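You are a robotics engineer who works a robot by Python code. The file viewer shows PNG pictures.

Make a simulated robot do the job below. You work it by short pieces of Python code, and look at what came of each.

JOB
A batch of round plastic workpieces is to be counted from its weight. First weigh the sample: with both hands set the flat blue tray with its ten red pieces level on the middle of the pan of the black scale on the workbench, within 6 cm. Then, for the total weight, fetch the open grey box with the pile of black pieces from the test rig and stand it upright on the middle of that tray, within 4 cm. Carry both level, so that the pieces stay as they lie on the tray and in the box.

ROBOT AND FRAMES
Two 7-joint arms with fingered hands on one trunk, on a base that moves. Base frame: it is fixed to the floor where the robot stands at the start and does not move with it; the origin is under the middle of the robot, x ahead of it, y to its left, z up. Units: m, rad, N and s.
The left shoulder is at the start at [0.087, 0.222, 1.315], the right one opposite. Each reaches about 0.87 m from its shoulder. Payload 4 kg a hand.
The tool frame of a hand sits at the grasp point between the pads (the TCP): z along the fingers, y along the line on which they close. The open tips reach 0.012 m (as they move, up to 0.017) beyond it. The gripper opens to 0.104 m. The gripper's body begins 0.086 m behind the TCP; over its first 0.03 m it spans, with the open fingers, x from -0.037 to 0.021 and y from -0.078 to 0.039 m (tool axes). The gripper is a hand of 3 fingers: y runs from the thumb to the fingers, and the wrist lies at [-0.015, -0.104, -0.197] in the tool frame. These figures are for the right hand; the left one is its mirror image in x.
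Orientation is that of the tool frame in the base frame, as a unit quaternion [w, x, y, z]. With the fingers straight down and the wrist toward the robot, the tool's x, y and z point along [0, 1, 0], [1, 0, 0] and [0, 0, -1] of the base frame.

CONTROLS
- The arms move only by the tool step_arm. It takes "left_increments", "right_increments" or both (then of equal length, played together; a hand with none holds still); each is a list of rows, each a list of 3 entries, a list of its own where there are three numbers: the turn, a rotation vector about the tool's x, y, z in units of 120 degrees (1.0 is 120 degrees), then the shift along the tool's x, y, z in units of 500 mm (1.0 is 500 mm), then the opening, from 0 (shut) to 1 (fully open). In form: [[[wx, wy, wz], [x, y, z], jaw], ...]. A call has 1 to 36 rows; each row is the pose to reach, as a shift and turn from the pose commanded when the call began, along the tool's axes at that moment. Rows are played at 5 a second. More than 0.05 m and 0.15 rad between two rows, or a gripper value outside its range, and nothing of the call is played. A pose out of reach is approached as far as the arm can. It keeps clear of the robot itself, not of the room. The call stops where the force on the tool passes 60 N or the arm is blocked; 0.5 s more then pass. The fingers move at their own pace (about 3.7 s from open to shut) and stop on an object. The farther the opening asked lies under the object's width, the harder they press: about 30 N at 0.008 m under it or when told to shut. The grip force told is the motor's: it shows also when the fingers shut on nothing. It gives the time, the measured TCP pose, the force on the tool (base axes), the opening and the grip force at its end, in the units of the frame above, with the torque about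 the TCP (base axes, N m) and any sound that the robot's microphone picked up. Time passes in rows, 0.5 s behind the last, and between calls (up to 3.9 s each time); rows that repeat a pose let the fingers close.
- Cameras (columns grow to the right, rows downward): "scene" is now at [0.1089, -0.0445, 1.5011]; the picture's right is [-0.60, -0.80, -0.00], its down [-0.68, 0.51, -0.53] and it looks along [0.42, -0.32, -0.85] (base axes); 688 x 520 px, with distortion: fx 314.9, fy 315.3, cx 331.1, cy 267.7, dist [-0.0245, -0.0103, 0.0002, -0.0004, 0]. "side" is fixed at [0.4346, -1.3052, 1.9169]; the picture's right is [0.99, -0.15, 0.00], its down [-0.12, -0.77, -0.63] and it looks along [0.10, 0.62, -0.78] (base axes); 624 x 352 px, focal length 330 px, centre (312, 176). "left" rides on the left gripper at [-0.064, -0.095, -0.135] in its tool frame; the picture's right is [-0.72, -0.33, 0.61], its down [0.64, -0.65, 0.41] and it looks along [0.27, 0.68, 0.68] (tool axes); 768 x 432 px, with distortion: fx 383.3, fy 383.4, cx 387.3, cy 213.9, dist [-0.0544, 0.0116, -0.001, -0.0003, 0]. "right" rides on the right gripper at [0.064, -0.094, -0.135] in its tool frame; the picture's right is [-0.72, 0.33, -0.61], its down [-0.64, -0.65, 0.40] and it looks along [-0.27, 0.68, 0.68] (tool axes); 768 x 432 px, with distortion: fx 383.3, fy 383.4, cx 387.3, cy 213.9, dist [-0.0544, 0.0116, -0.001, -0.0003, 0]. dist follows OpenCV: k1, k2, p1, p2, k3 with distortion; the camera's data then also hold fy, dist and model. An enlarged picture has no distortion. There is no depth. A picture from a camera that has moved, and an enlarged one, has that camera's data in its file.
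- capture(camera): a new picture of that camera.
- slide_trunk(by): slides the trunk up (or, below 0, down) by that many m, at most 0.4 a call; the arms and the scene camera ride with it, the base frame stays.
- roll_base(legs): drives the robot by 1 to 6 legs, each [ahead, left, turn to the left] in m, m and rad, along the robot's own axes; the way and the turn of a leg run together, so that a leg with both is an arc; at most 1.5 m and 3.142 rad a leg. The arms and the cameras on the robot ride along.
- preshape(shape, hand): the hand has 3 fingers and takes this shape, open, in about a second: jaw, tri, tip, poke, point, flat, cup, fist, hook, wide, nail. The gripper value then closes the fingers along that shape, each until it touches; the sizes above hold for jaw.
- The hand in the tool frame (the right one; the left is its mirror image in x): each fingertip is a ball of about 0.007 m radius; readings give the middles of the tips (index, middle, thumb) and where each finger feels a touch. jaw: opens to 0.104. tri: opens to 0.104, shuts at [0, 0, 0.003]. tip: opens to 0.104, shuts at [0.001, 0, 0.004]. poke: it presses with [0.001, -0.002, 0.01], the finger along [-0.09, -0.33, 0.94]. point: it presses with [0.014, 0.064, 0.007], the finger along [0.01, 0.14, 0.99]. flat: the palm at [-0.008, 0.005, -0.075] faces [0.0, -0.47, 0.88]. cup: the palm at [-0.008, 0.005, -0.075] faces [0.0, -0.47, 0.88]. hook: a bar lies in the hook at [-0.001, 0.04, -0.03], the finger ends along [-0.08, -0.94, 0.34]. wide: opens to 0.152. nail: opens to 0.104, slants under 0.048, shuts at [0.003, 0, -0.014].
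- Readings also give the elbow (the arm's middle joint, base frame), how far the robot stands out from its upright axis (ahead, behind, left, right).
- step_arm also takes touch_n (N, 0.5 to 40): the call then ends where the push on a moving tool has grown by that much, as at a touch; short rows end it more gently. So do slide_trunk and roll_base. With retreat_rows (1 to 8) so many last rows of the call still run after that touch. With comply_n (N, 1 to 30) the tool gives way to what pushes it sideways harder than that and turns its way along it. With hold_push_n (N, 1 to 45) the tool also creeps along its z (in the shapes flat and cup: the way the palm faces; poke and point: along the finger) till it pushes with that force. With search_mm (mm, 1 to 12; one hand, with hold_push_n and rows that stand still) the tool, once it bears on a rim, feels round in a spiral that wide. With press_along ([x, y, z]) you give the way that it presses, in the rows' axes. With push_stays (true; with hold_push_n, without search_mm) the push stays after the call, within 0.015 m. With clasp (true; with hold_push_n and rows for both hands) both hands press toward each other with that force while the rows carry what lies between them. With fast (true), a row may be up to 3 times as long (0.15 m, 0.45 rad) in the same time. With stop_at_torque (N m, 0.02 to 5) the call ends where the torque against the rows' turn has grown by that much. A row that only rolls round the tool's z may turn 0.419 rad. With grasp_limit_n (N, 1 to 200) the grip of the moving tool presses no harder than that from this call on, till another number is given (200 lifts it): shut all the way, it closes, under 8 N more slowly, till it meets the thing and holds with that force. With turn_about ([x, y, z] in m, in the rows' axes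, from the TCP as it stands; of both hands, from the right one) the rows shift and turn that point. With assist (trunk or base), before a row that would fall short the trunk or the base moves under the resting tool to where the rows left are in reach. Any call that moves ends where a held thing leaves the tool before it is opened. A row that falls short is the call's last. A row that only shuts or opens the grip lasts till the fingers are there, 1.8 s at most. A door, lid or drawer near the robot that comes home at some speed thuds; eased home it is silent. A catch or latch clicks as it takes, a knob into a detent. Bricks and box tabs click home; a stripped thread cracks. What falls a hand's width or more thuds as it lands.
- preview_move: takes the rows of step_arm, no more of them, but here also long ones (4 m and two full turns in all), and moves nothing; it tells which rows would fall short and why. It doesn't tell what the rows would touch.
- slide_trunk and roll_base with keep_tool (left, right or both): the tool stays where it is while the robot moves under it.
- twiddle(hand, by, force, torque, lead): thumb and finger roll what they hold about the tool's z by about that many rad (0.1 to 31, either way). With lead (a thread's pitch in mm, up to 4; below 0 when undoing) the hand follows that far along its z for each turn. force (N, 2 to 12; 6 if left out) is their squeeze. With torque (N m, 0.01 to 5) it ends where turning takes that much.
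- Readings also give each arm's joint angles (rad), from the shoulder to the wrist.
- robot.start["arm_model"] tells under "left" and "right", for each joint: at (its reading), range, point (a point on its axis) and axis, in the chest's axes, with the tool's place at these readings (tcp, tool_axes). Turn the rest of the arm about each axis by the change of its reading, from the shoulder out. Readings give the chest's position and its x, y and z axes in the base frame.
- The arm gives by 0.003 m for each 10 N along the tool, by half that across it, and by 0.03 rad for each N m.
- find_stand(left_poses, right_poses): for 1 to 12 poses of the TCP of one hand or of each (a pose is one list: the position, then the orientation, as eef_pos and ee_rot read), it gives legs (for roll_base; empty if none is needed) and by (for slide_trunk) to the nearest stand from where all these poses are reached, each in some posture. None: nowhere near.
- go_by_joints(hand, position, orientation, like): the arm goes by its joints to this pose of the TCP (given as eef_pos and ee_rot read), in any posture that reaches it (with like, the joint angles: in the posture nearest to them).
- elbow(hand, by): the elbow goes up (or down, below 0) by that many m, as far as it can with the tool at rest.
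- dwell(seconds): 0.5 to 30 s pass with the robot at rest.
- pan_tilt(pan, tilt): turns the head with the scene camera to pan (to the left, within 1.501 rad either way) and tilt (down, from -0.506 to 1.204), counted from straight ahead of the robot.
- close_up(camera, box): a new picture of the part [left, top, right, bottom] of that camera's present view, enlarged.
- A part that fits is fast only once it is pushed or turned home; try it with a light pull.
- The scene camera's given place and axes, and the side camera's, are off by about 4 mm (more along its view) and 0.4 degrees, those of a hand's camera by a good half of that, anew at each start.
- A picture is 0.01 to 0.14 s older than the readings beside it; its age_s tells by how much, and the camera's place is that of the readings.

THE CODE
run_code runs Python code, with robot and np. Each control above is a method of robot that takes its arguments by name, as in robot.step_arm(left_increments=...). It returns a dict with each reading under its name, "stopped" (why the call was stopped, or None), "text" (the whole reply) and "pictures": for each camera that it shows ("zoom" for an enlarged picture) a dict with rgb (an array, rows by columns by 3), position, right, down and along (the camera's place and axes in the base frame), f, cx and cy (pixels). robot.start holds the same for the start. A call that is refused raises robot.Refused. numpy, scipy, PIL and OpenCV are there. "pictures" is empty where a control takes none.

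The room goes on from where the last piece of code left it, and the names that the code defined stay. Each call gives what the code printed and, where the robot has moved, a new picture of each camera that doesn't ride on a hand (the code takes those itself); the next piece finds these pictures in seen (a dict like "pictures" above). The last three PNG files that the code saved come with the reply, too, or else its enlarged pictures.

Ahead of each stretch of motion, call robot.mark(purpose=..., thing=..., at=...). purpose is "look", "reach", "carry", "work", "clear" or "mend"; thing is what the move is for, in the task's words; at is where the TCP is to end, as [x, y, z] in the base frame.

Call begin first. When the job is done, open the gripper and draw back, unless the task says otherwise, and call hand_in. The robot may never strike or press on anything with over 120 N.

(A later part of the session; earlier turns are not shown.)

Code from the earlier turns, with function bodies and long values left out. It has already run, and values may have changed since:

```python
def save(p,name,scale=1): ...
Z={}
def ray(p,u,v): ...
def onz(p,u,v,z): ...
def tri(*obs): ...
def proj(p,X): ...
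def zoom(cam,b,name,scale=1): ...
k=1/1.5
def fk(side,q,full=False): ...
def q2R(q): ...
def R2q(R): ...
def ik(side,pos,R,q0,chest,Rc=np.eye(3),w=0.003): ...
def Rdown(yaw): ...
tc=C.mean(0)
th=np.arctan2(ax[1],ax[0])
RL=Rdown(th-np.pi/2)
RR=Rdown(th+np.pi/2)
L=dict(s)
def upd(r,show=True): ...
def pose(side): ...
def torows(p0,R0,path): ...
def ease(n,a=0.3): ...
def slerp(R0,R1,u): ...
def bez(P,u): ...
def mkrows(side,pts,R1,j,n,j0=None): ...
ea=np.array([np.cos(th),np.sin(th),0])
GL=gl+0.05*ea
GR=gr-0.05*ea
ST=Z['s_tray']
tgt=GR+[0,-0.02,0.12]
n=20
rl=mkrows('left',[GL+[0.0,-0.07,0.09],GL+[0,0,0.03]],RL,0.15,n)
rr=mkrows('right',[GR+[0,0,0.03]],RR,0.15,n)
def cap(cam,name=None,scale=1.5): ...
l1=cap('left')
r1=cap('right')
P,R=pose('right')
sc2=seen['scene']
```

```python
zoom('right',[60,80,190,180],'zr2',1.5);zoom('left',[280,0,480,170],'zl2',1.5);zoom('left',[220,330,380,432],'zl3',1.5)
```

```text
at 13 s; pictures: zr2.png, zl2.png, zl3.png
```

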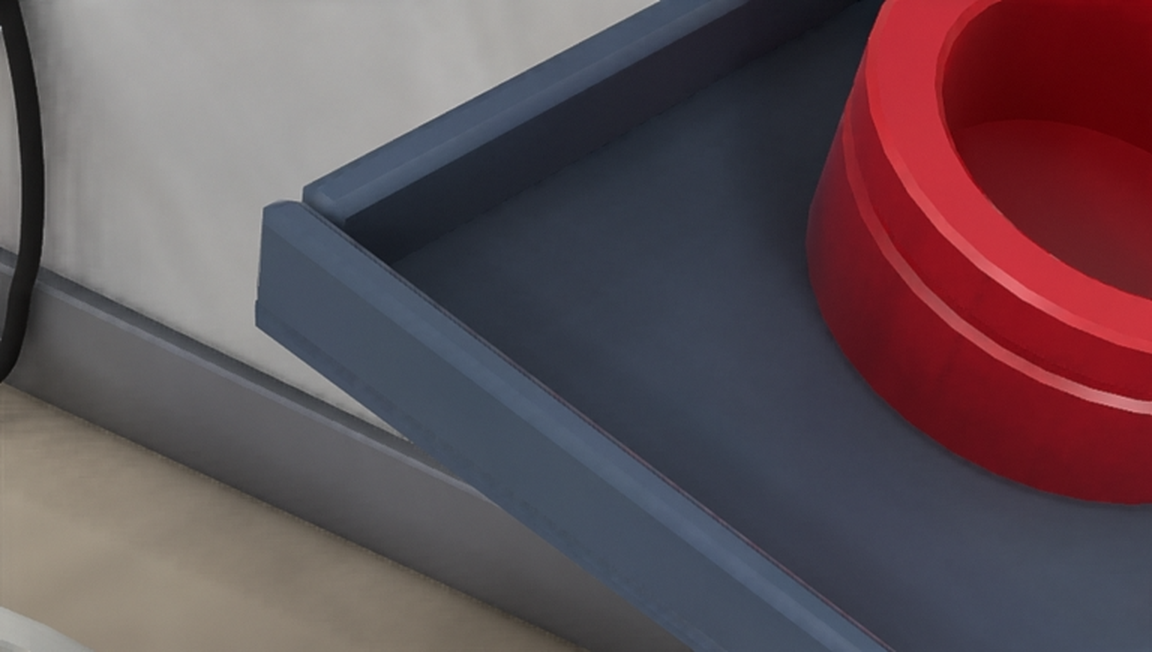

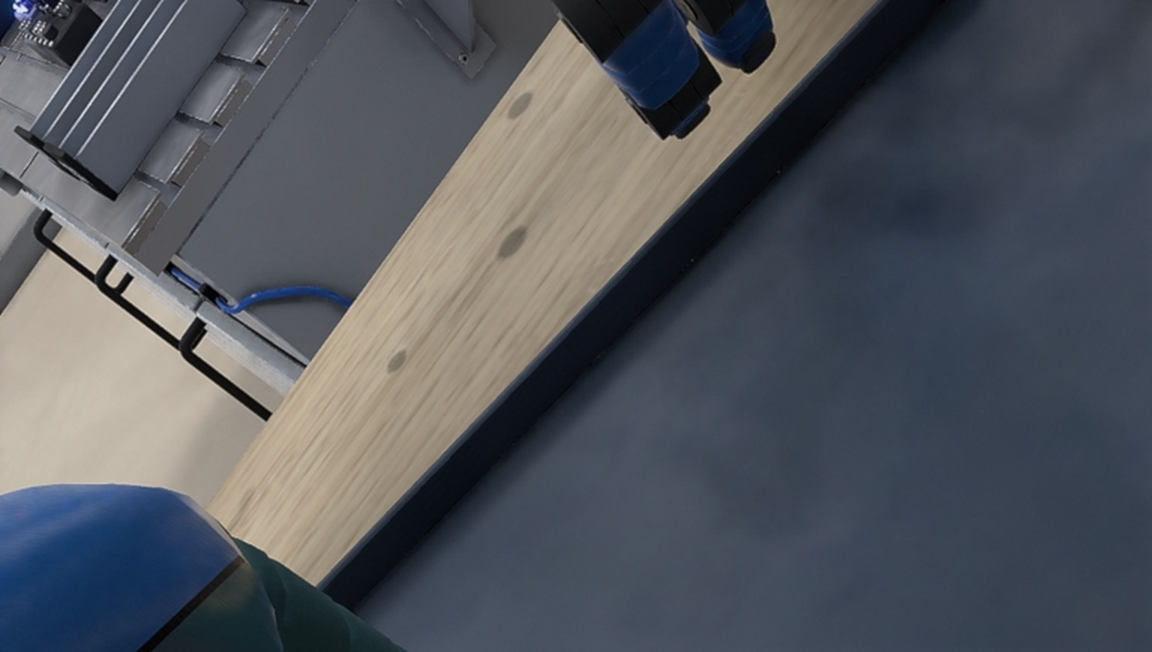

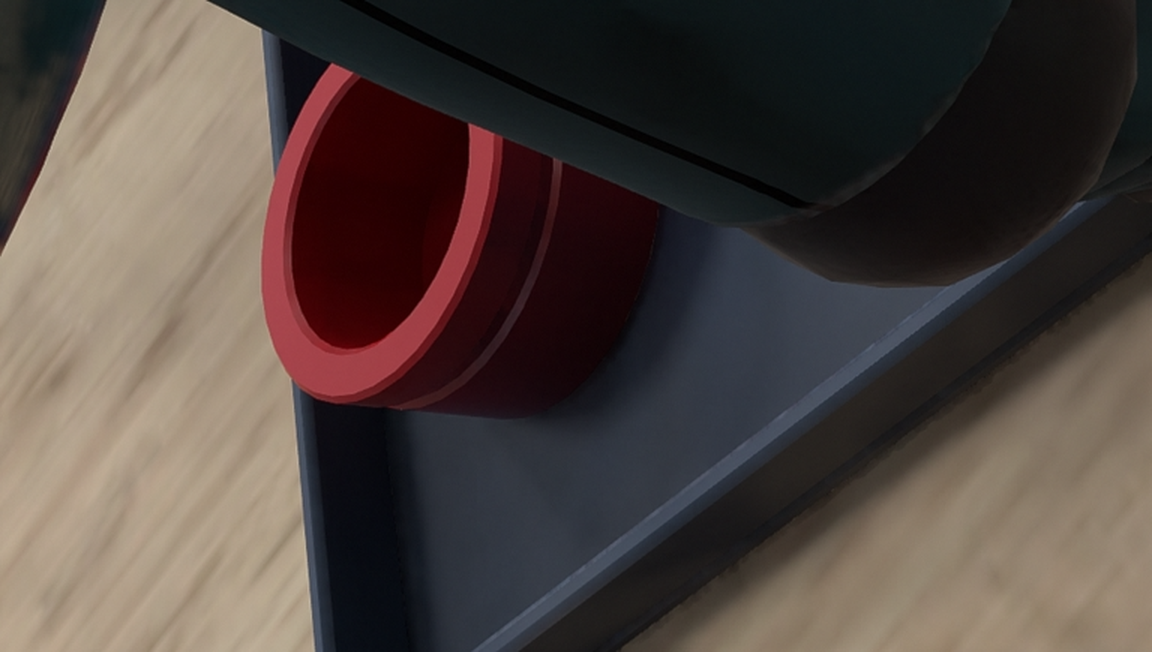

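```python
eb=np.array([-np.sin(th),np.cos(th),0]);T0=np.r_[tc,0]
def tf(X): return np.array([(X-T0)@ea,(X-T0)@eb,X[2]]).round(4)
def onplane(p,u,v,n,c):
    o,d=ray(p,u,v);return o+d*((c-o@n)/(d@n))
z2=Z['zl2']
for zt in(.910,.913):
    top=onz(z2,600*k,295*k,zt);print('right wall from left cam',tf(top),tf(onplane(z2,598*k,358*k,eb,top@eb+0.002)))
    z3=Z['zl3'];top=onz(z3,308*k,500*k,zt);print('far wall',tf(top),tf(onplane(z3,395*k,500*k,ea,top@ea-0.0012)))
    top=onz(z3,800*k,422*k,zt);print('left wall',tf(top),tf(onplane(z3,800*k,523*k,eb,top@eb+0.0012)))
    z4=Z['zr2'];top=onz(z4,600*k,443*k,zt);print('right wall',tf(top),tf(onplane(z4,600*k,582*k,eb,top@eb-0.0012)))
    top=onz(z4,600*k,50*k,zt);print('near wall',tf(top),tf(onplane(z4,600*k,145*k,ea,top@ea+0.0012)))
print(tf(pose('left')[0]),tf(pose('right')[0]))
```

```text
right wall from left cam [-0.0029 -0.1014  0.91  ] [ 0.0071 -0.0994  0.9002]
far wall [0.2032 0.0805 0.91  ] [0.202  0.0805 0.8994]
left wall [0.1331 0.1082 0.91  ] [0.1483 0.1094 0.8958]
right wall [-0.1724 -0.1023  0.91  ] [-0.1691 -0.1035  0.896 ]
near wall [-0.195  -0.0768  0.91  ] [-0.1938 -0.0763  0.8995]
right wall from left cam [-0.0031 -0.0961  0.913 ] [ 0.0067 -0.0941  0.9034]
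far wall [0.1994 0.0825 0.913 ] [0.1982 0.0826 0.9026]
left wall [0.1305 0.1098 0.913 ] [0.1454 0.111  0.8991]
right wall [-0.1714 -0.104   0.913 ] [-0.1682 -0.1052  0.8993]
near wall [-0.1936 -0.0789  0.913 ] [-0.1924 -0.0784  0.9027]
[0.0481 0.1031 0.9483] [-0.0494 -0.101   0.9449]
at 13 s; pictures: none, as the robot has not moved
```

```python
def simpath(side,q,path,chest,Rc=np.eye(3)):
    q=np.array(q,float);out=[]
    for p,R in path:
        q,e,pts=ik(side,p,R,q,chest,Rc);out.append((q.copy(),e,pts))
    return out
ch=np.array(L['chest position'])
pa=[(bez([[0.6681,-0.156,1.1353],GL+[0,-.07,.09],GL+[0,0,.03]],u),slerp(Rdown(0),RL,u)) for u in ease(20)]
o=simpath('left',[0.983,0.012,-0.473,1.573,0.11,-1.861,0.754],pa,ch);print(o[-1][0].round(2),o[-1][2][3].round(3),L['left_joint angles'])
pa=[(bez([tgt,GR+[0,0,.03]],u),RR) for u in ease(10)]
o=simpath('right',[0.319,0.663,-0.3,2.255,1.175,-1.559,-0.365],pa,ch);print(o[-1][0].round(2),o[-1][2][3].round(3),L['right_joint angles'])
pa=[(pose('left')[0]+[0,0,-0.036*u],RL) for u in (0,.5,1)]
for o in simpath('left',L['left_joint angles'],pa,ch):print(o[0].round(2),o[2][3].round(3))
```

```text
[ 0.72  0.4  -0.44  1.27  1.28 -1.61 -1.29] [0.376 0.217 1.104] [0.768, 0.517, -0.604, 1.3, 1.45, -1.491, -1.255]
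[ 0.2   0.61 -0.43  2.12  1.02 -1.38 -0.52] [ 0.223 -0.482  1.048] [0.209, 0.609, -0.452, 2.131, 1.005, -1.377, -0.496]
[ 0.78  0.51 -0.61  1.29  1.45 -1.49 -1.25] [0.384 0.242 1.126]
[ 0.76  0.49 -0.62  1.25  1.44 -1.47 -1.29] [0.382 0.239 1.121]
[ 0.75  0.48 -0.63  1.21  1.43 -1.44 -1.32] [0.38  0.235 1.116]
at 13 s; pictures: none, as the robot has not moved
```

```python
GL=T0+0.05*ea+0.107*eb;GR=T0-0.048*ea-0.102*eb
zs_=[0.940,0.935,0.930,0.925,0.921,0.918,0.916]+list(np.arange(0.915,0.9055,-0.001))
def desc(side,G,Rg,zs_,j):
    p0,R0=pose(side)
    return torows(p0,R0,[(np.r_[p0[:2]+(G[:2]-p0[:2])*min(1,(i+1)/3),z],Rg,j) for i,z in enumerate(zs_)])
robot.mark(purpose='reach',thing='flat blue tray',at=[GR[0],GR[1],0.912])
r=upd(robot.step_arm(left_increments=desc('left',GL,RL,zs_,.15),right_increments=desc('right',GR,RR,zs_,.15),touch_n=3))
zoom('left',[380,200,620,380],'zl',1.5);zoom('right',[200,200,480,420],'zr',1.5)
print(tf(pose('left')[0]),tf(pose('right')[0]))
```

```text
time: 15.6
left_eef_pos: [0.6264, -0.0082, 0.9159]
left_ee_rot: [0.0, 0.991, -0.135, -0.003]
left_ft_force: [0.4, 0.6, 2.5]
left_torque: [0.0, 0.03, -0.02]
left_finger_gap: 0.0146
left_gripper_force: 0.1
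left_shape: jaw
left_fingertips: [[-0.0058, 0.0147, 0.004], [0.011, 0.0151, 0.0041], [-0.0002, -0.0157, 0.0033]]
left_touch: [[-0.01, 0.0147, 0.012], -, -]
left_joint angles: [0.756, 0.485, -0.621, 1.215, 1.433, -1.454, -1.326]
left_elbow: [0.379, 0.2349, 1.1189]
right_eef_pos: [0.4748, -0.1838, 0.9154]
right_ee_rot: [0.0, 0.135, 0.991, 0.0]
right_ft_force: [-0.1, 0.9, -0.5]
right_torque: [0.01, -0.02, 0.02]
right_finger_gap: 0.0143
right_gripper_force: 0.1
right_shape: jaw
right_fingertips: [[0.0055, 0.0153, 0.004], [-0.0112, 0.0147, 0.0041], [-0.0003, -0.0157, 0.0029]]
right_joint angles: [0.173, 0.593, -0.468, 2.07, 0.983, -1.323, -0.565]
right_elbow: [0.2134, -0.4814, 1.0397]
left joints allow a turn about the tool's z of: [1.745, -3.142]
right joints allow a turn about the tool's z of: [1.745, -3.316]
trunk travel left (down, up): [-0.721, 0.219]
robot x, y, heading: [0.0597, -0.0904, 0.003]
stands out: [0.664, 0.348, 0.408, 0.467]
chest position: [0.0625, -0.0911, 1.3042]
chest axes: [[1.0, -0.0018, -0.0021], [0.0018, 1.0, 0.0002], [0.0021, -0.0002, 1.0]]
head pan, tilt: [0.002, 0.951]
stopped in row 11 (left hand): the force on the tool changed by as much as was asked; the commanded pose now lies on the row's line, as far along as the tool got
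[0.0514 0.1056 0.9159] [-0.0476 -0.1042  0.9154]
at 16 s; pictures: scene, side, zl.png, zr.png
```

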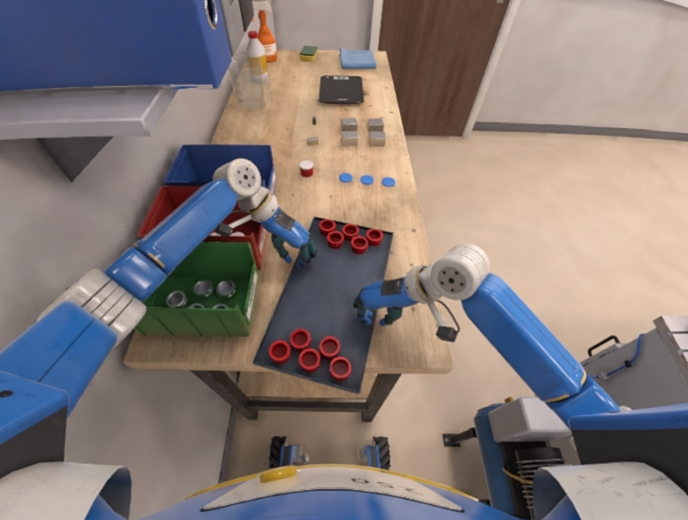

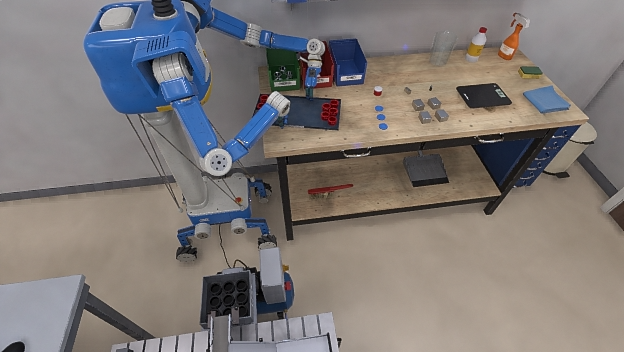

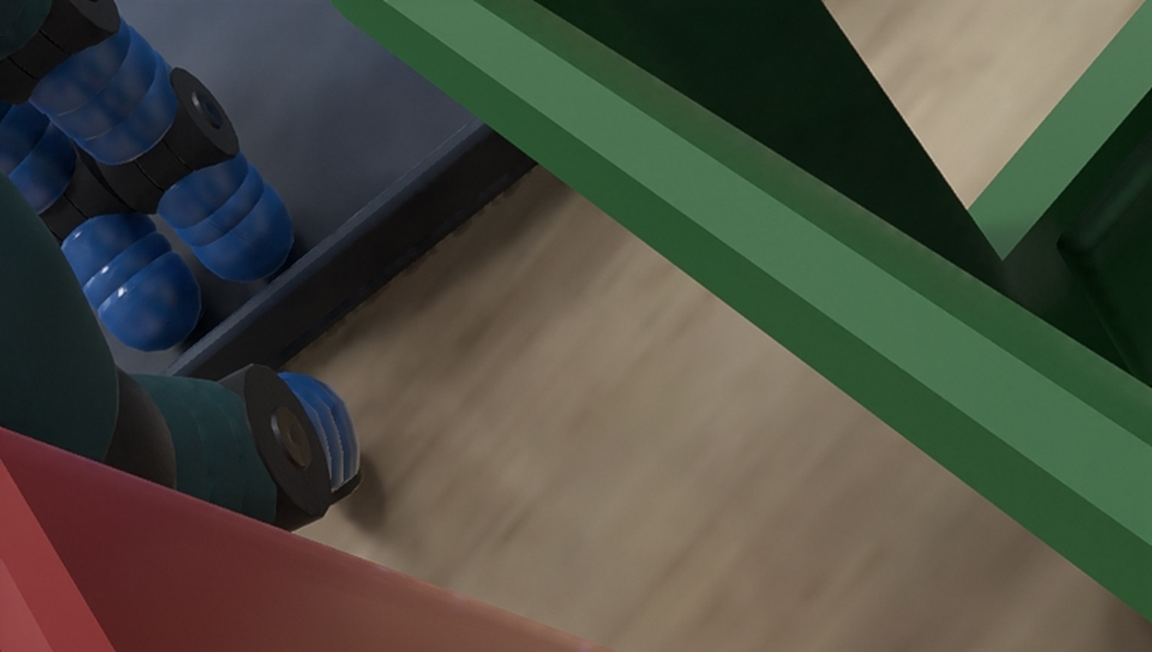

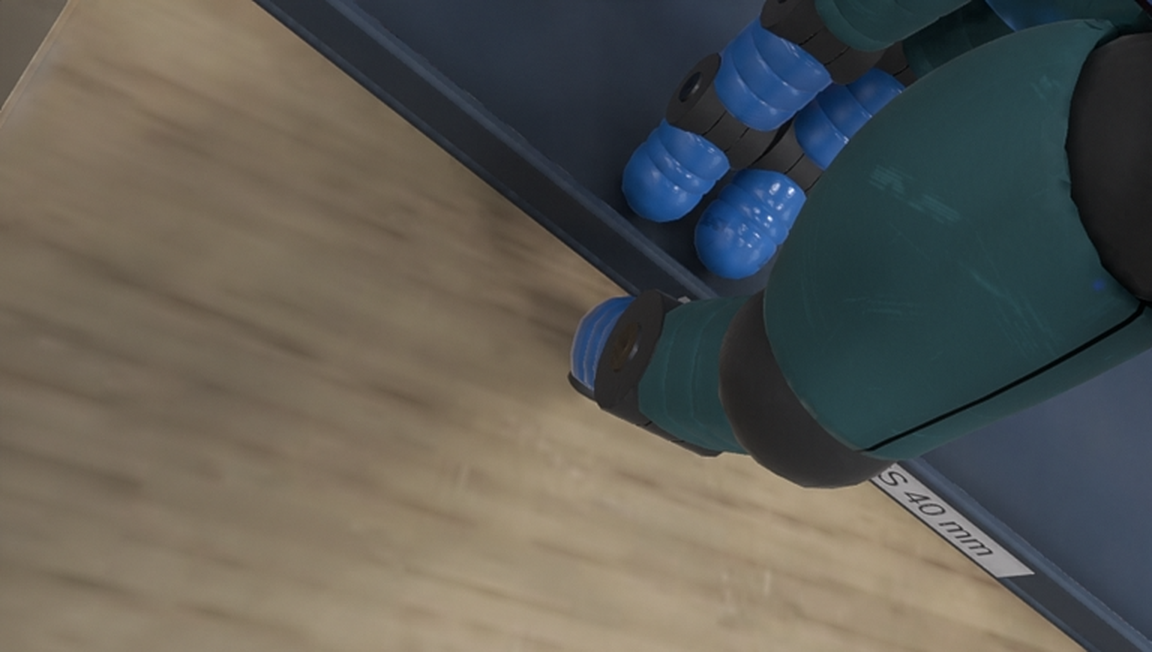

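```python
r=upd(robot.step_arm(right_increments=[[[0,0,0],[0,0,0.0007*(i+1)/0.5],0.15] for i in range(9)],touch_n=2.5))
zoom('right',[200,200,480,420],'zr',1.5)
def intool(side,p,u,v,zt):
    P,R=pose(side);o,d=ray(p,u,v);o=R.T@(o-P);d=R.T@d;return (o+d*(zt-o[2])/d[2]).round(4)
print(intool('left',Z['zl'],300*k,271*k,0.002),intool('left',Z['zl'],450*k,152*k,0.002))
```

```text
time: 16.9
left_eef_pos: [0.6274, -0.0068, 0.9145]
left_ee_rot: [0.0, 0.991, -0.135, -0.003]
left_ft_force: [-0.7, 0.2, 1.3]
left_torque: [-0.03, 0.02, -0.01]
left_finger_gap: 0.0154
left_gripper_force: 0.1
left_shape: jaw
left_fingertips: [[-0.0062, 0.0158, 0.0039], [0.011, 0.0151, 0.0041], [-0.0002, -0.0157, 0.0033]]
left_touch: [[-0.0098, 0.0158, 0.0121], -, -]
left_joint angles: [0.757, 0.485, -0.621, 1.21, 1.433, -1.456, -1.33]
left_elbow: [0.3784, 0.2317, 1.1195]
right_eef_pos: [0.4744, -0.1833, 0.9147]
right_ee_rot: [0.0, 0.135, 0.991, 0.0]
right_ft_force: [-0.5, 0.3, 1.0]
right_torque: [0.0, 0.0, 0.0]
right_finger_gap: 0.0153
right_gripper_force: 0.1
right_shape: jaw
right_fingertips: [[0.0055, 0.0153, 0.004], [-0.0112, 0.0147, 0.0041], [-0.0003, -0.0157, 0.0029]]
right_joint angles: [0.171, 0.593, -0.471, 2.068, 0.981, -1.321, -0.564]
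right_elbow: [0.2134, -0.4814, 1.0397]
right joints allow a turn about the tool's z of: [1.745, -3.316]
trunk travel left (down, up): [-0.721, 0.219]
robot x, y, heading: [0.0597, -0.0904, 0.003]
stands out: [0.665, 0.348, 0.408, 0.466]
chest position: [0.0625, -0.0911, 1.3041]
chest axes: [[1.0, -0.0019, -0.0021], [0.0019, 1.0, 0.0001], [0.0021, -0.0001, 1.0]]
head pan, tilt: [0.002, 0.951]
stopped in row 4 (right hand): the force on the tool changed by as much as was asked; the commanded pose now lies on the row's line, as far along as the tool got
[-0.0146  0.0001  0.002 ] [-0.039  -0.0001  0.002 ]
at 17 s; pictures: scene, side, zr.png
```

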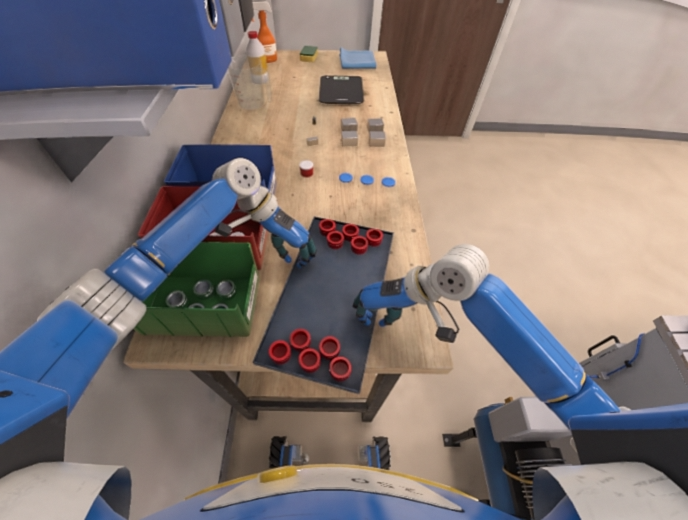

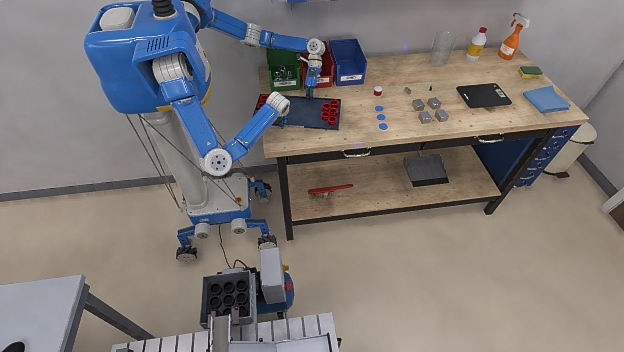

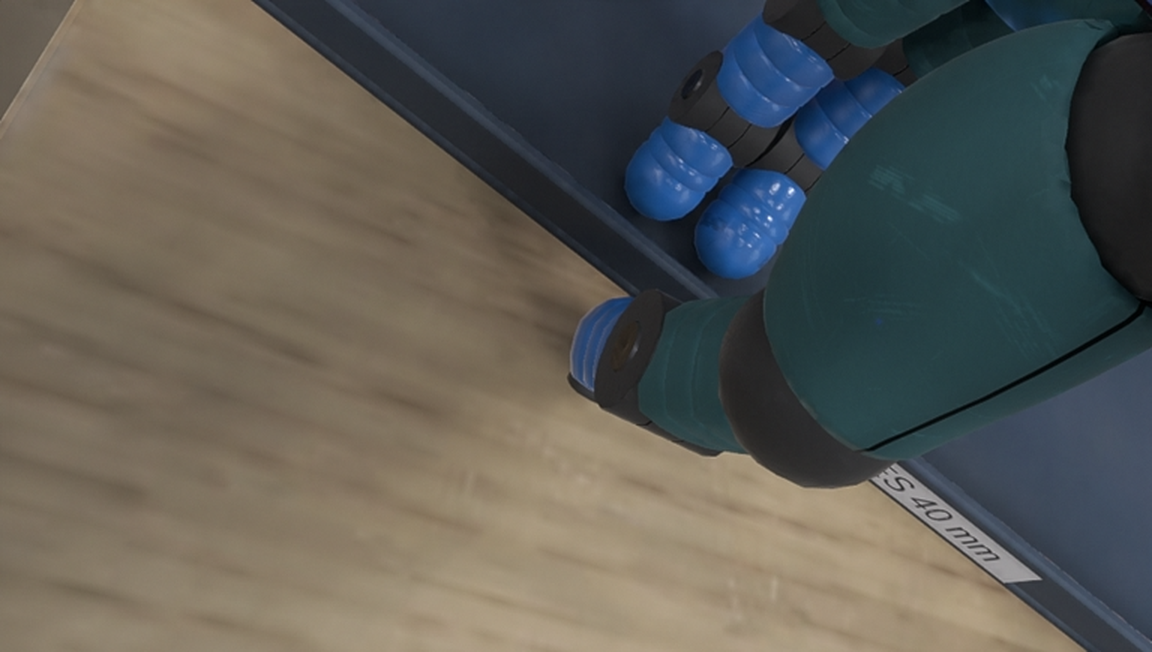

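```python
print(intool('right',Z['zr'],600*k,211*k,0.002),intool('right',Z['zr'],1050*k,566*k,0.002))
robot.mark(purpose='reach',thing='flat blue tray',at=L['right_eef_pos'])
rows=[[[0,0,0],[0,0,0],0.0]]*3
r=upd(robot.step_arm(left_increments=rows,right_increments=rows))
zoom('left',[380,200,620,380],'zl',1.5);zoom('right',[200,200,480,420],'zr',1.5)
```

```text
[ 0.0157 -0.0011  0.002 ] [-0.0929 -0.0002  0.002 ]
time: 18.4
left_eef_pos: [0.6271, -0.0072, 0.9143]
left_ee_rot: [0.001, 0.991, -0.135, -0.003]
left_ft_force: [-1.6, -1.8, 1.3]
left_mean force: [-0.51, -1.39, 0.97]
left_torque: [-0.08, 0.05, -0.06]
left_finger_gap: 0.0
left_gripper_force: 29.6
left_shape: jaw
left_fingertips: [[-0.006, 0.0071, 0.0035], [0.0107, 0.0071, 0.0039], [0.0003, -0.0046, 0.0027]]
left_touch: [[-0.0066, 0.0025, 0.0036], [0.0111, 0.0031, 0.0035], [-0.0005, 0.0001, 0.0017]]
left_joint angles: [0.756, 0.485, -0.621, 1.21, 1.433, -1.456, -1.33]
left_elbow: [0.3784, 0.2317, 1.1195]
right_eef_pos: [0.4743, -0.183, 0.9144]
right_ee_rot: [0.0, 0.134, 0.991, 0.001]
right_ft_force: [-0.4, 2.7, -0.9]
right_mean force: [-0.01, 1.09, 0.65]
right_torque: [0.07, -0.08, 0.1]
right_finger_gap: 0.0
right_gripper_force: 30.4
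right_shape: jaw
right_fingertips: [[0.0062, 0.0064, 0.0024], [-0.0127, 0.0071, 0.0047], [-0.0008, -0.0052, 0.002]]
right_touch: [[0.0047, 0.0019, 0.0028], [-0.012, 0.0028, 0.0056], [-0.0006, -0.0005, 0.0021]]
right_joint angles: [0.171, 0.593, -0.471, 2.068, 0.981, -1.319, -0.567]
right_elbow: [0.2134, -0.4814, 1.0397]
left joints allow a turn about the tool's z of: [1.745, -3.142]
right joints allow a turn about the tool's z of: [1.745, -3.316]
trunk travel left (down, up): [-0.721, 0.219]
robot x, y, heading: [0.0597, -0.0904, 0.003]
stands out: [0.665, 0.348, 0.407, 0.467]
chest position: [0.0626, -0.0912, 1.3042]
chest axes: [[1.0, -0.0018, -0.0022], [0.0018, 1.0, 0.0003], [0.0022, -0.0003, 1.0]]
head pan, tilt: [0.002, 0.951]
at 18 s; pictures: scene, side, zl.png, zr.png
```

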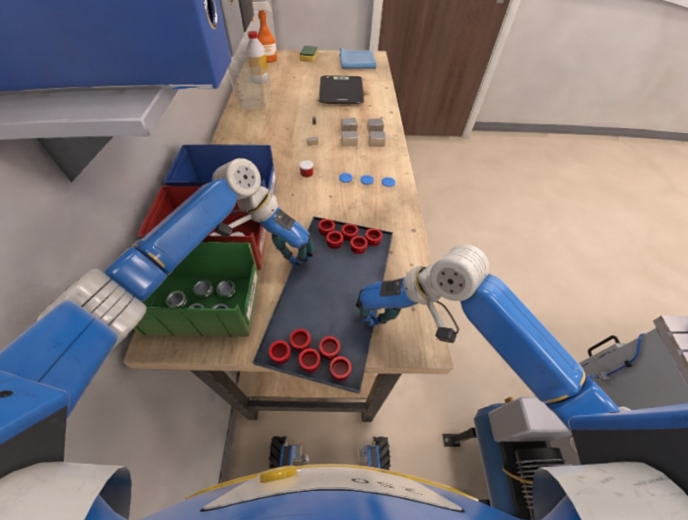

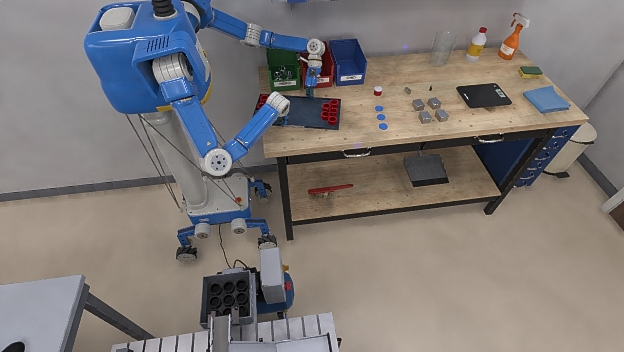

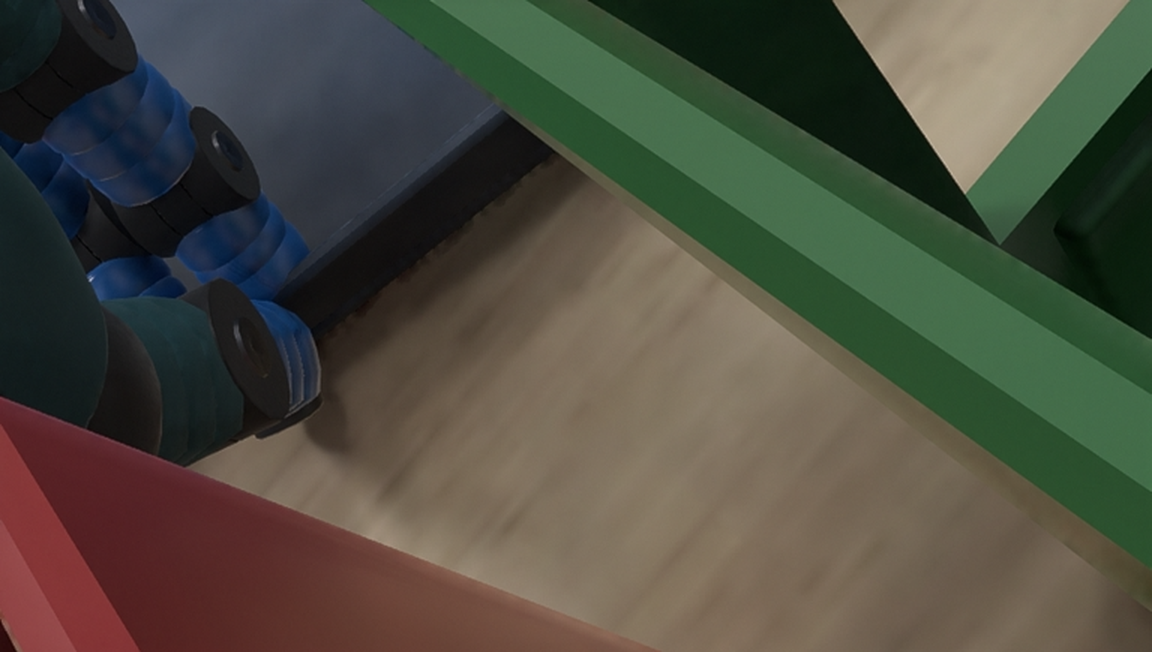

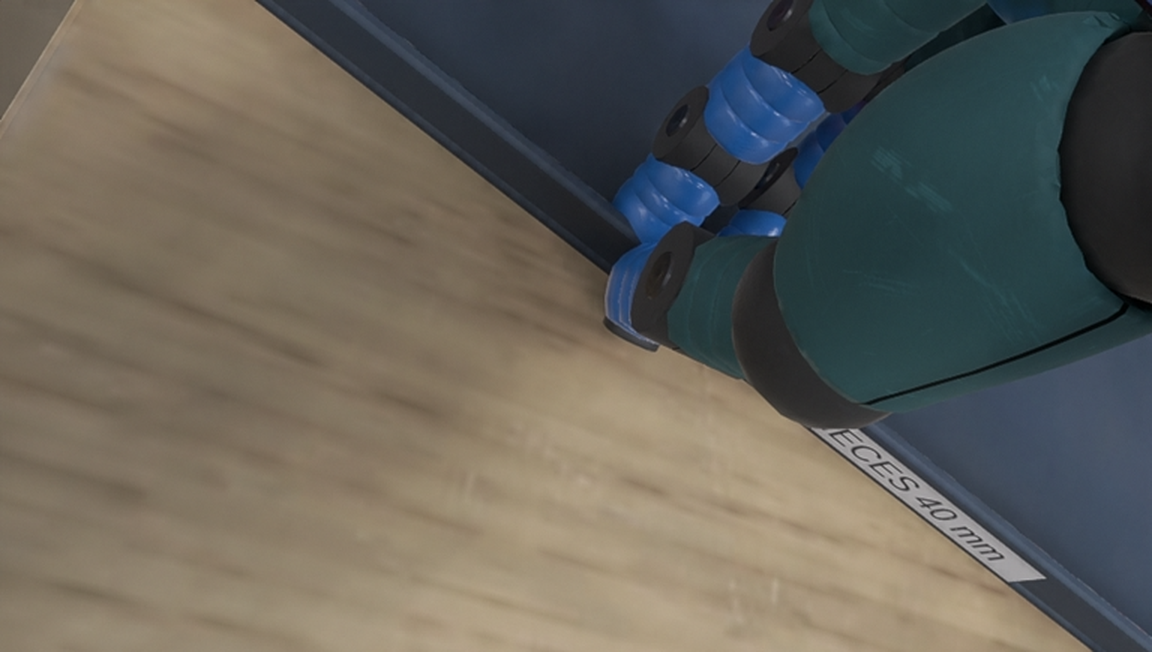

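```python
GRASP={sd_:pose(sd_) for sd_ in('left','right')}
TC0=T0+0.0025*eb+0.002*ea+[0,0,0.900]
robot.mark(purpose='carry',thing='flat blue tray',at=[1.53,-0.18,0.937])
r=upd(robot.slide_trunk(by=0.05))
zoom('left',[380,200,620,380],'zl',1.5);zoom('right',[200,200,480,420],'zr',1.5);zoom('scene',[240,205,410,400],'s_tray2',2)
```

```text
time: 19.7
left_eef_pos: [0.6253, -0.0072, 0.9636]
left_ee_rot: [0.001, 0.991, -0.135, -0.004]
left_ft_force: [-1.6, -2.2, -2.7]
left_torque: [-0.07, 0.02, -0.03]
left_finger_gap: 0.0
left_gripper_force: 30.0
left_shape: jaw
left_fingertips: [[-0.006, 0.0071, 0.0035], [0.0107, 0.0071, 0.0039], [0.0003, -0.0046, 0.0027]]
left_touch: [[-0.0065, 0.0025, 0.0036], [0.0113, 0.0027, 0.0043], [0.0003, 0.0002, 0.0022]]
left_joint angles: [0.754, 0.485, -0.621, 1.211, 1.433, -1.456, -1.332]
left_elbow: [0.3801, 0.2328, 1.1714]
right_eef_pos: [0.4744, -0.1821, 0.9643]
right_ee_rot: [0.0, 0.135, 0.991, 0.001]
right_ft_force: [1.7, 2.0, -1.8]
right_torque: [0.08, -0.02, 0.07]
right_finger_gap: 0.0
right_gripper_force: 29.9
right_shape: jaw
right_fingertips: [[0.0062, 0.0064, 0.0024], [-0.0127, 0.0071, 0.0047], [-0.0008, -0.0052, 0.002]]
right_touch: [[0.0052, 0.002, 0.0023], [-0.013, 0.0032, 0.0054], [-0.0009, -0.0006, 0.0017]]
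right_joint angles: [0.171, 0.593, -0.473, 2.07, 0.981, -1.316, -0.567]
right_elbow: [0.2088, -0.4811, 1.0919]
trunk travel left (down, up): [-0.771, 0.169]
robot x, y, heading: [0.0597, -0.0904, 0.003]
stands out: [0.666, 0.348, 0.408, 0.467]
chest position: [0.0635, -0.0909, 1.3551]
chest axes: [[1.0, -0.0019, -0.0033], [0.0019, 1.0, 0.0002], [0.0033, -0.0002, 1.0]]
head pan, tilt: [0.002, 0.951]
at 20 s; pictures: scene, side, zl.png, zr.png, s_tray2.png
```

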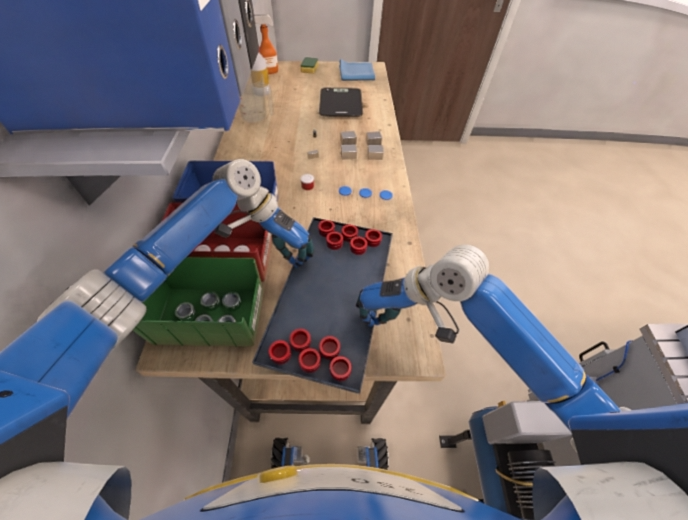

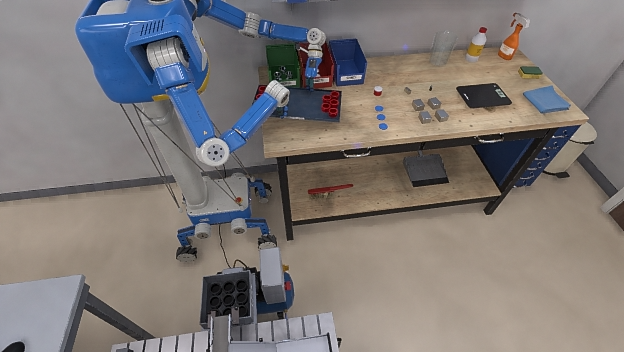

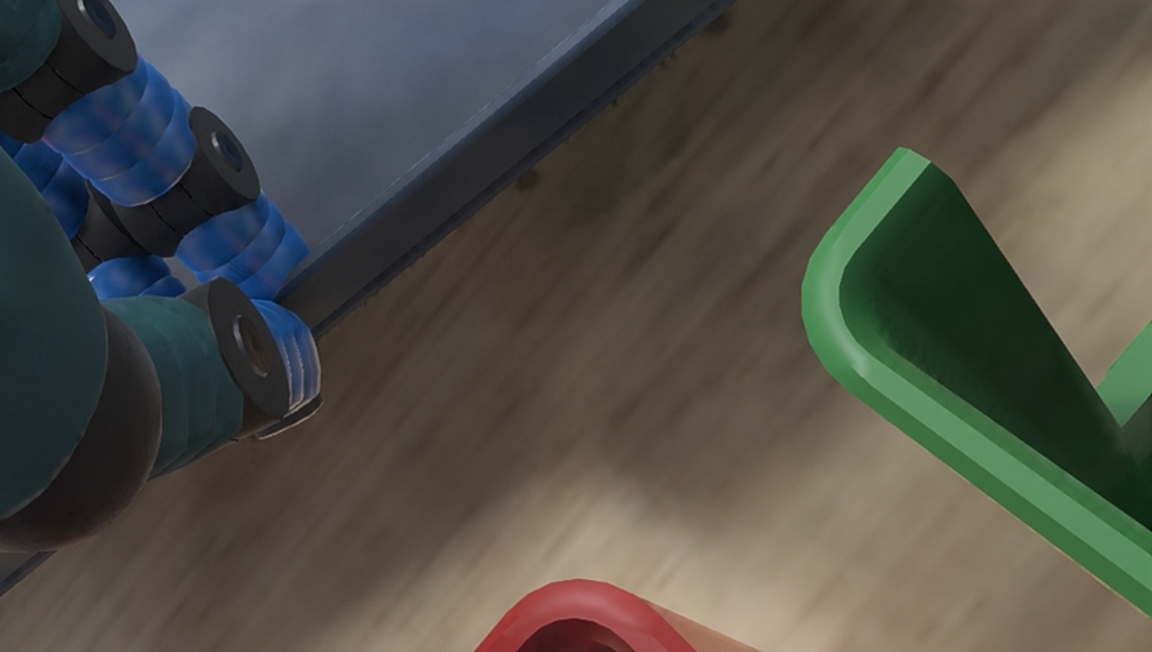

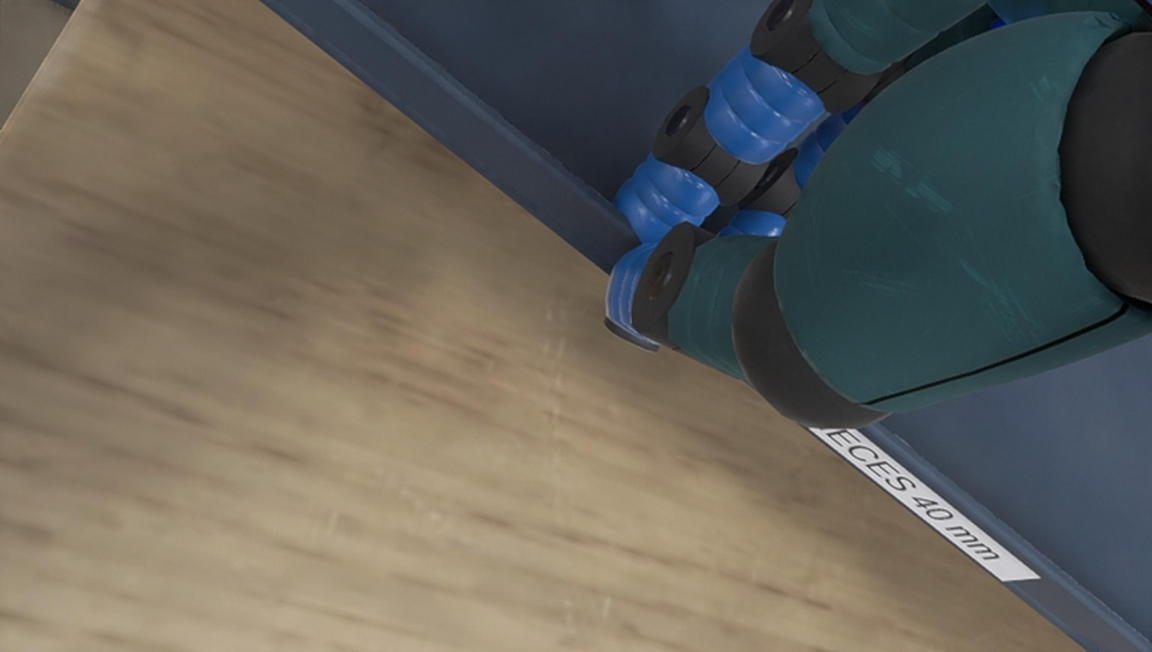

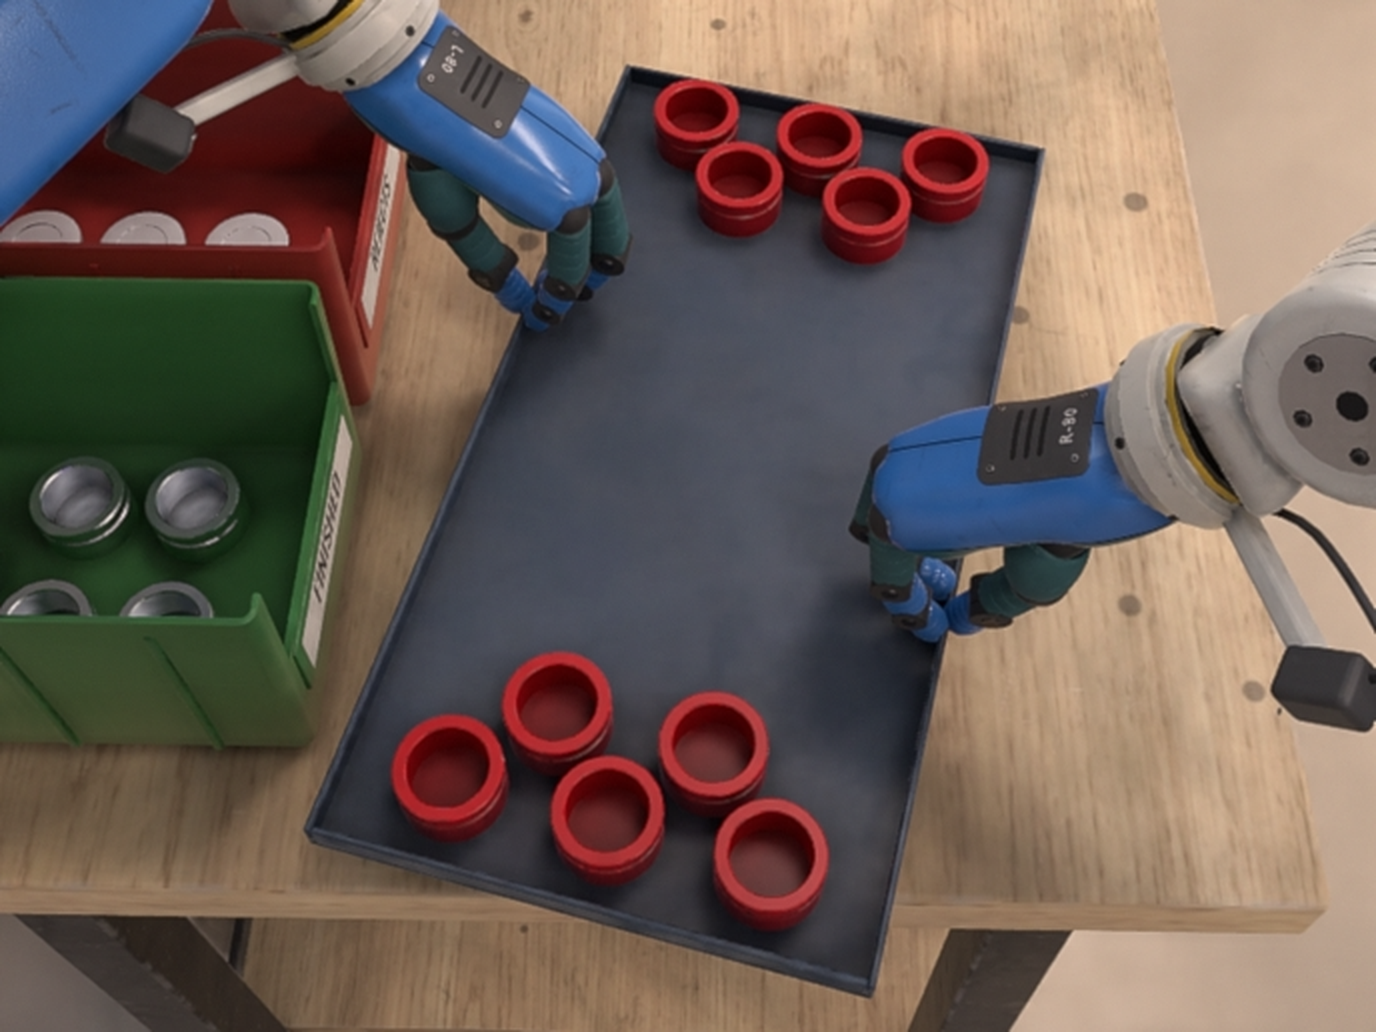

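```python
def brief(r):
    upd(r,False)
    print('stopped:',r['stopped'],'| t',r['time'],'| base',r['robot x, y, heading'],'| out',r['stands out'])
    for sd_ in('left','right'): print(sd_,r[sd_+'_eef_pos'],r[sd_+'_ee_rot'],'F',r[sd_+'_ft_force'],'M',r[sd_+'_torque'],'grip',r[sd_+'_gripper_force'],r[sd_+'_finger_gap'],r.get(sd_+'_touch'),'elbow',r[sd_+'_elbow'])
    for ln in r['text'].split('\n'):
        if not ln.startswith(('left','right','time','trunk','robot x','stands','chest','head')): print('>>',ln)
    return r
brief(robot.roll_base(legs=[[-0.70,-0.10,0]]))
robot.mark(purpose='look',thing='way round the test rig',at=L['right_eef_pos'])
brief(robot.pan_tilt(pan=-1.5,tilt=0.45))
sc3=cap('scene','sc',2)
```

```text
stopped: None | t 24.0 | base [-0.6281, -0.188, -0.009] | out [0.664, 0.318, 0.408, 0.467]
left [-0.0622, -0.106, 0.9644] [0.001, 0.99, -0.139, -0.001] F [-2.3, -1.5, -2.1] M [-0.06, 0.02, 0.02] grip 30.1 0.0005 [[-0.006, 0.0027, 0.0038], [0.0074, 0.0033, 0.0029], [-0.0013, 0.0, 0.002]] elbow [-0.31, 0.138, 1.1697]
right [-0.2151, -0.281, 0.9657] [0.0, 0.138, 0.99, 0.002] F [1.5, 2.4, -2.4] M [0.08, -0.02, -0.04] grip 30.0 0.0 [[0.0061, 0.0033, 0.0024], [-0.0054, 0.0028, 0.0026], [0.0, -0.001, 0.002]] elbow [-0.4805, -0.5789, 1.0919]
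stopped: None | t 26.0 | base [-0.6281, -0.188, -0.009] | out [0.664, 0.318, 0.408, 0.467]
left [-0.0629, -0.1056, 0.9648] [0.0, 0.99, -0.139, 0.0] F [0.4, -0.3, -1.4] M [-0.01, 0.01, -0.02] grip 29.9 0.0 [[-0.0062, 0.0018, 0.0036], [0.008, 0.0026, 0.0047], [-0.0005, -0.001, 0.0019]] elbow [-0.3086, 0.1379, 1.1683]
right [-0.2148, -0.2804, 0.9632] [0.0, 0.138, 0.99, 0.001] F [0.1, 0.6, -1.6] M [0.04, 0.0, 0.04] grip 30.4 0.0 [[0.0064, 0.0024, 0.0041], [-0.0077, 0.0016, 0.0042], [0.0004, -0.0007, 0.002]] elbow [-0.4805, -0.5789, 1.0919]
at 26 s; pictures: scene, side, sc.png
```

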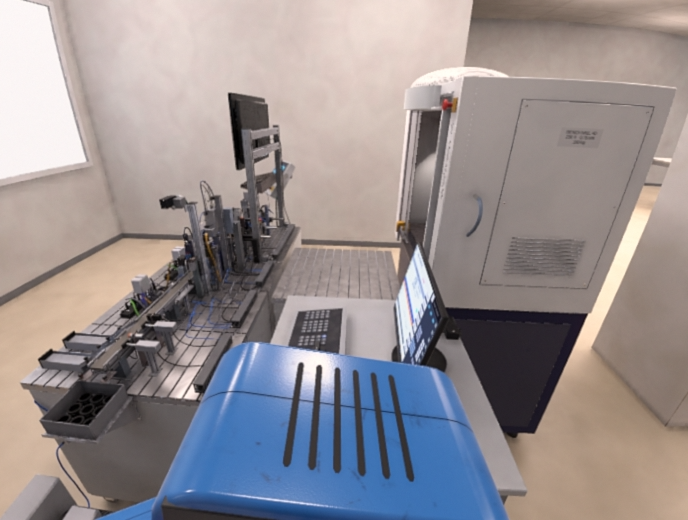

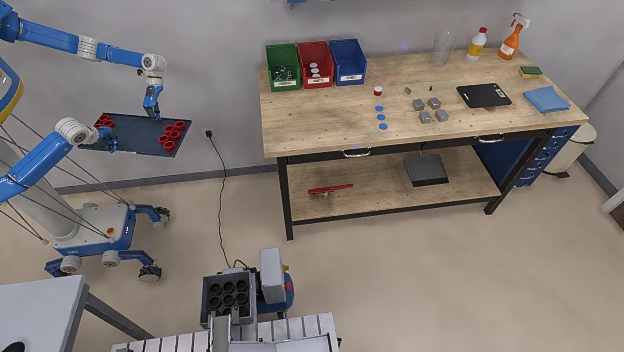

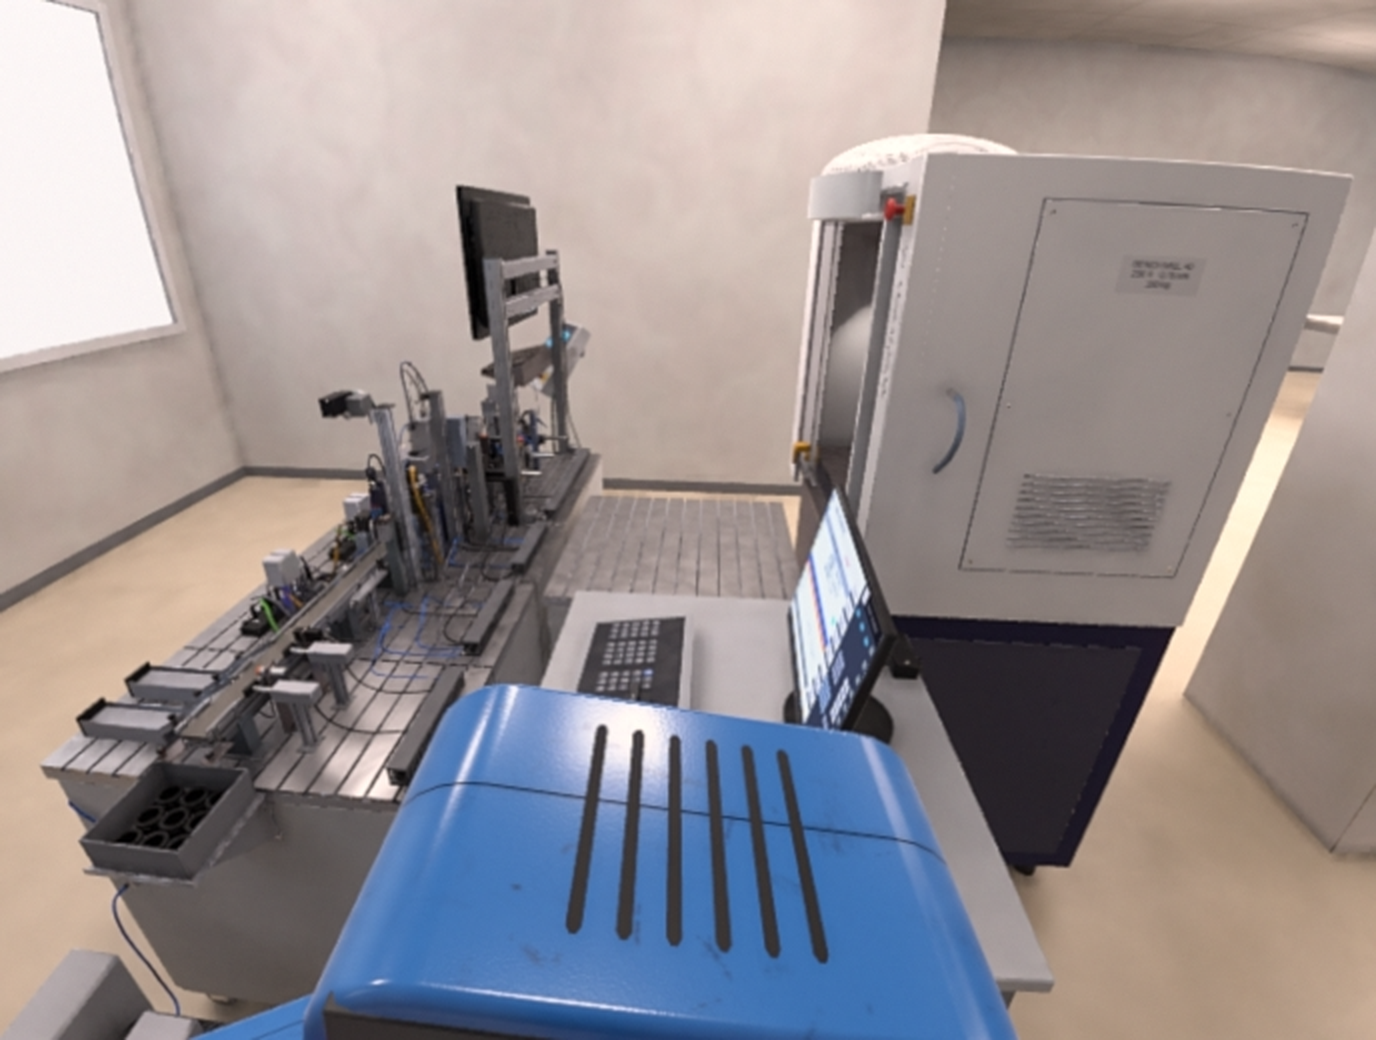

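```python
for n,(u,v,z) in dict(desk_c=(1050,980,.76),desk_far=(576,592,.76),mill_foot=(1028,875,0),mill_bot=(1070,865,.08),cab1=(1185,693,0),cab2=(1333,852,0),cab3=(1376,855,0),wallS=(604,490,0),wallS2=(795,495,0),corner=(246,476,0),farwall=(1305,374,0),rig_far=(600,455,.78),t2=(590,497,.78),t2b=(783,502,.78)).items():
    print(n,onz(sc3,u/2,v/2,z).round(2))
for y in(-1.4,-1.5,-1.6): print(onplane(sc3,1352/2,176/2,np.array([0,1,0]),y).round(2),onplane(sc3,1070/2,865/2,np.array([0,1,0]),y).round(2),onplane(sc3,1183/2,625/2,np.array([0,1,0]),y).round(2))
print('wall end',onplane(sc3,940/2,50/2,np.array([0,1,0]),-4.25))
zoom('scene',[20,340,160,460],'s_box',2);zoom('scene',[500,0,688,300],'s_w',1.5);l2=cap('left');
```

```text
desk_c [-1.03 -0.76  0.76]
desk_far [-0.26 -1.66  0.76]
mill_foot [-1.52 -1.48  0.  ]
mill_bot [-1.6  -1.45  0.08]
cab1 [-2.5 -2.3  0. ]
cab2 [-2.49 -1.57  0.  ]
cab3 [-2.62 -1.55  0.  ]
wallS [ 0.08 -4.26  0.  ]
wallS2 [-1.22 -4.26  0.  ]
corner [ 2.73 -4.36  0.  ]
farwall [-8.98 -9.35  0.  ]
rig_far [-0.17 -2.69  0.78]
t2 [-0.2  -2.25  0.78]
t2b [-0.85 -2.25  0.78]
[-1.57 -1.4   1.71] [-1.55 -1.4   0.15] [-1.57 -1.4   0.89]
[-1.66 -1.5   1.72] [-1.64 -1.5   0.02] [-1.66 -1.5   0.82]
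[-1.75 -1.6   1.73] [-1.73 -1.6  -0.11] [-1.75 -1.6   0.76]
wall end [-1.73515793 -4.25        2.46826258]
at 26 s; pictures: s_box.png, s_w.png, left.png
```

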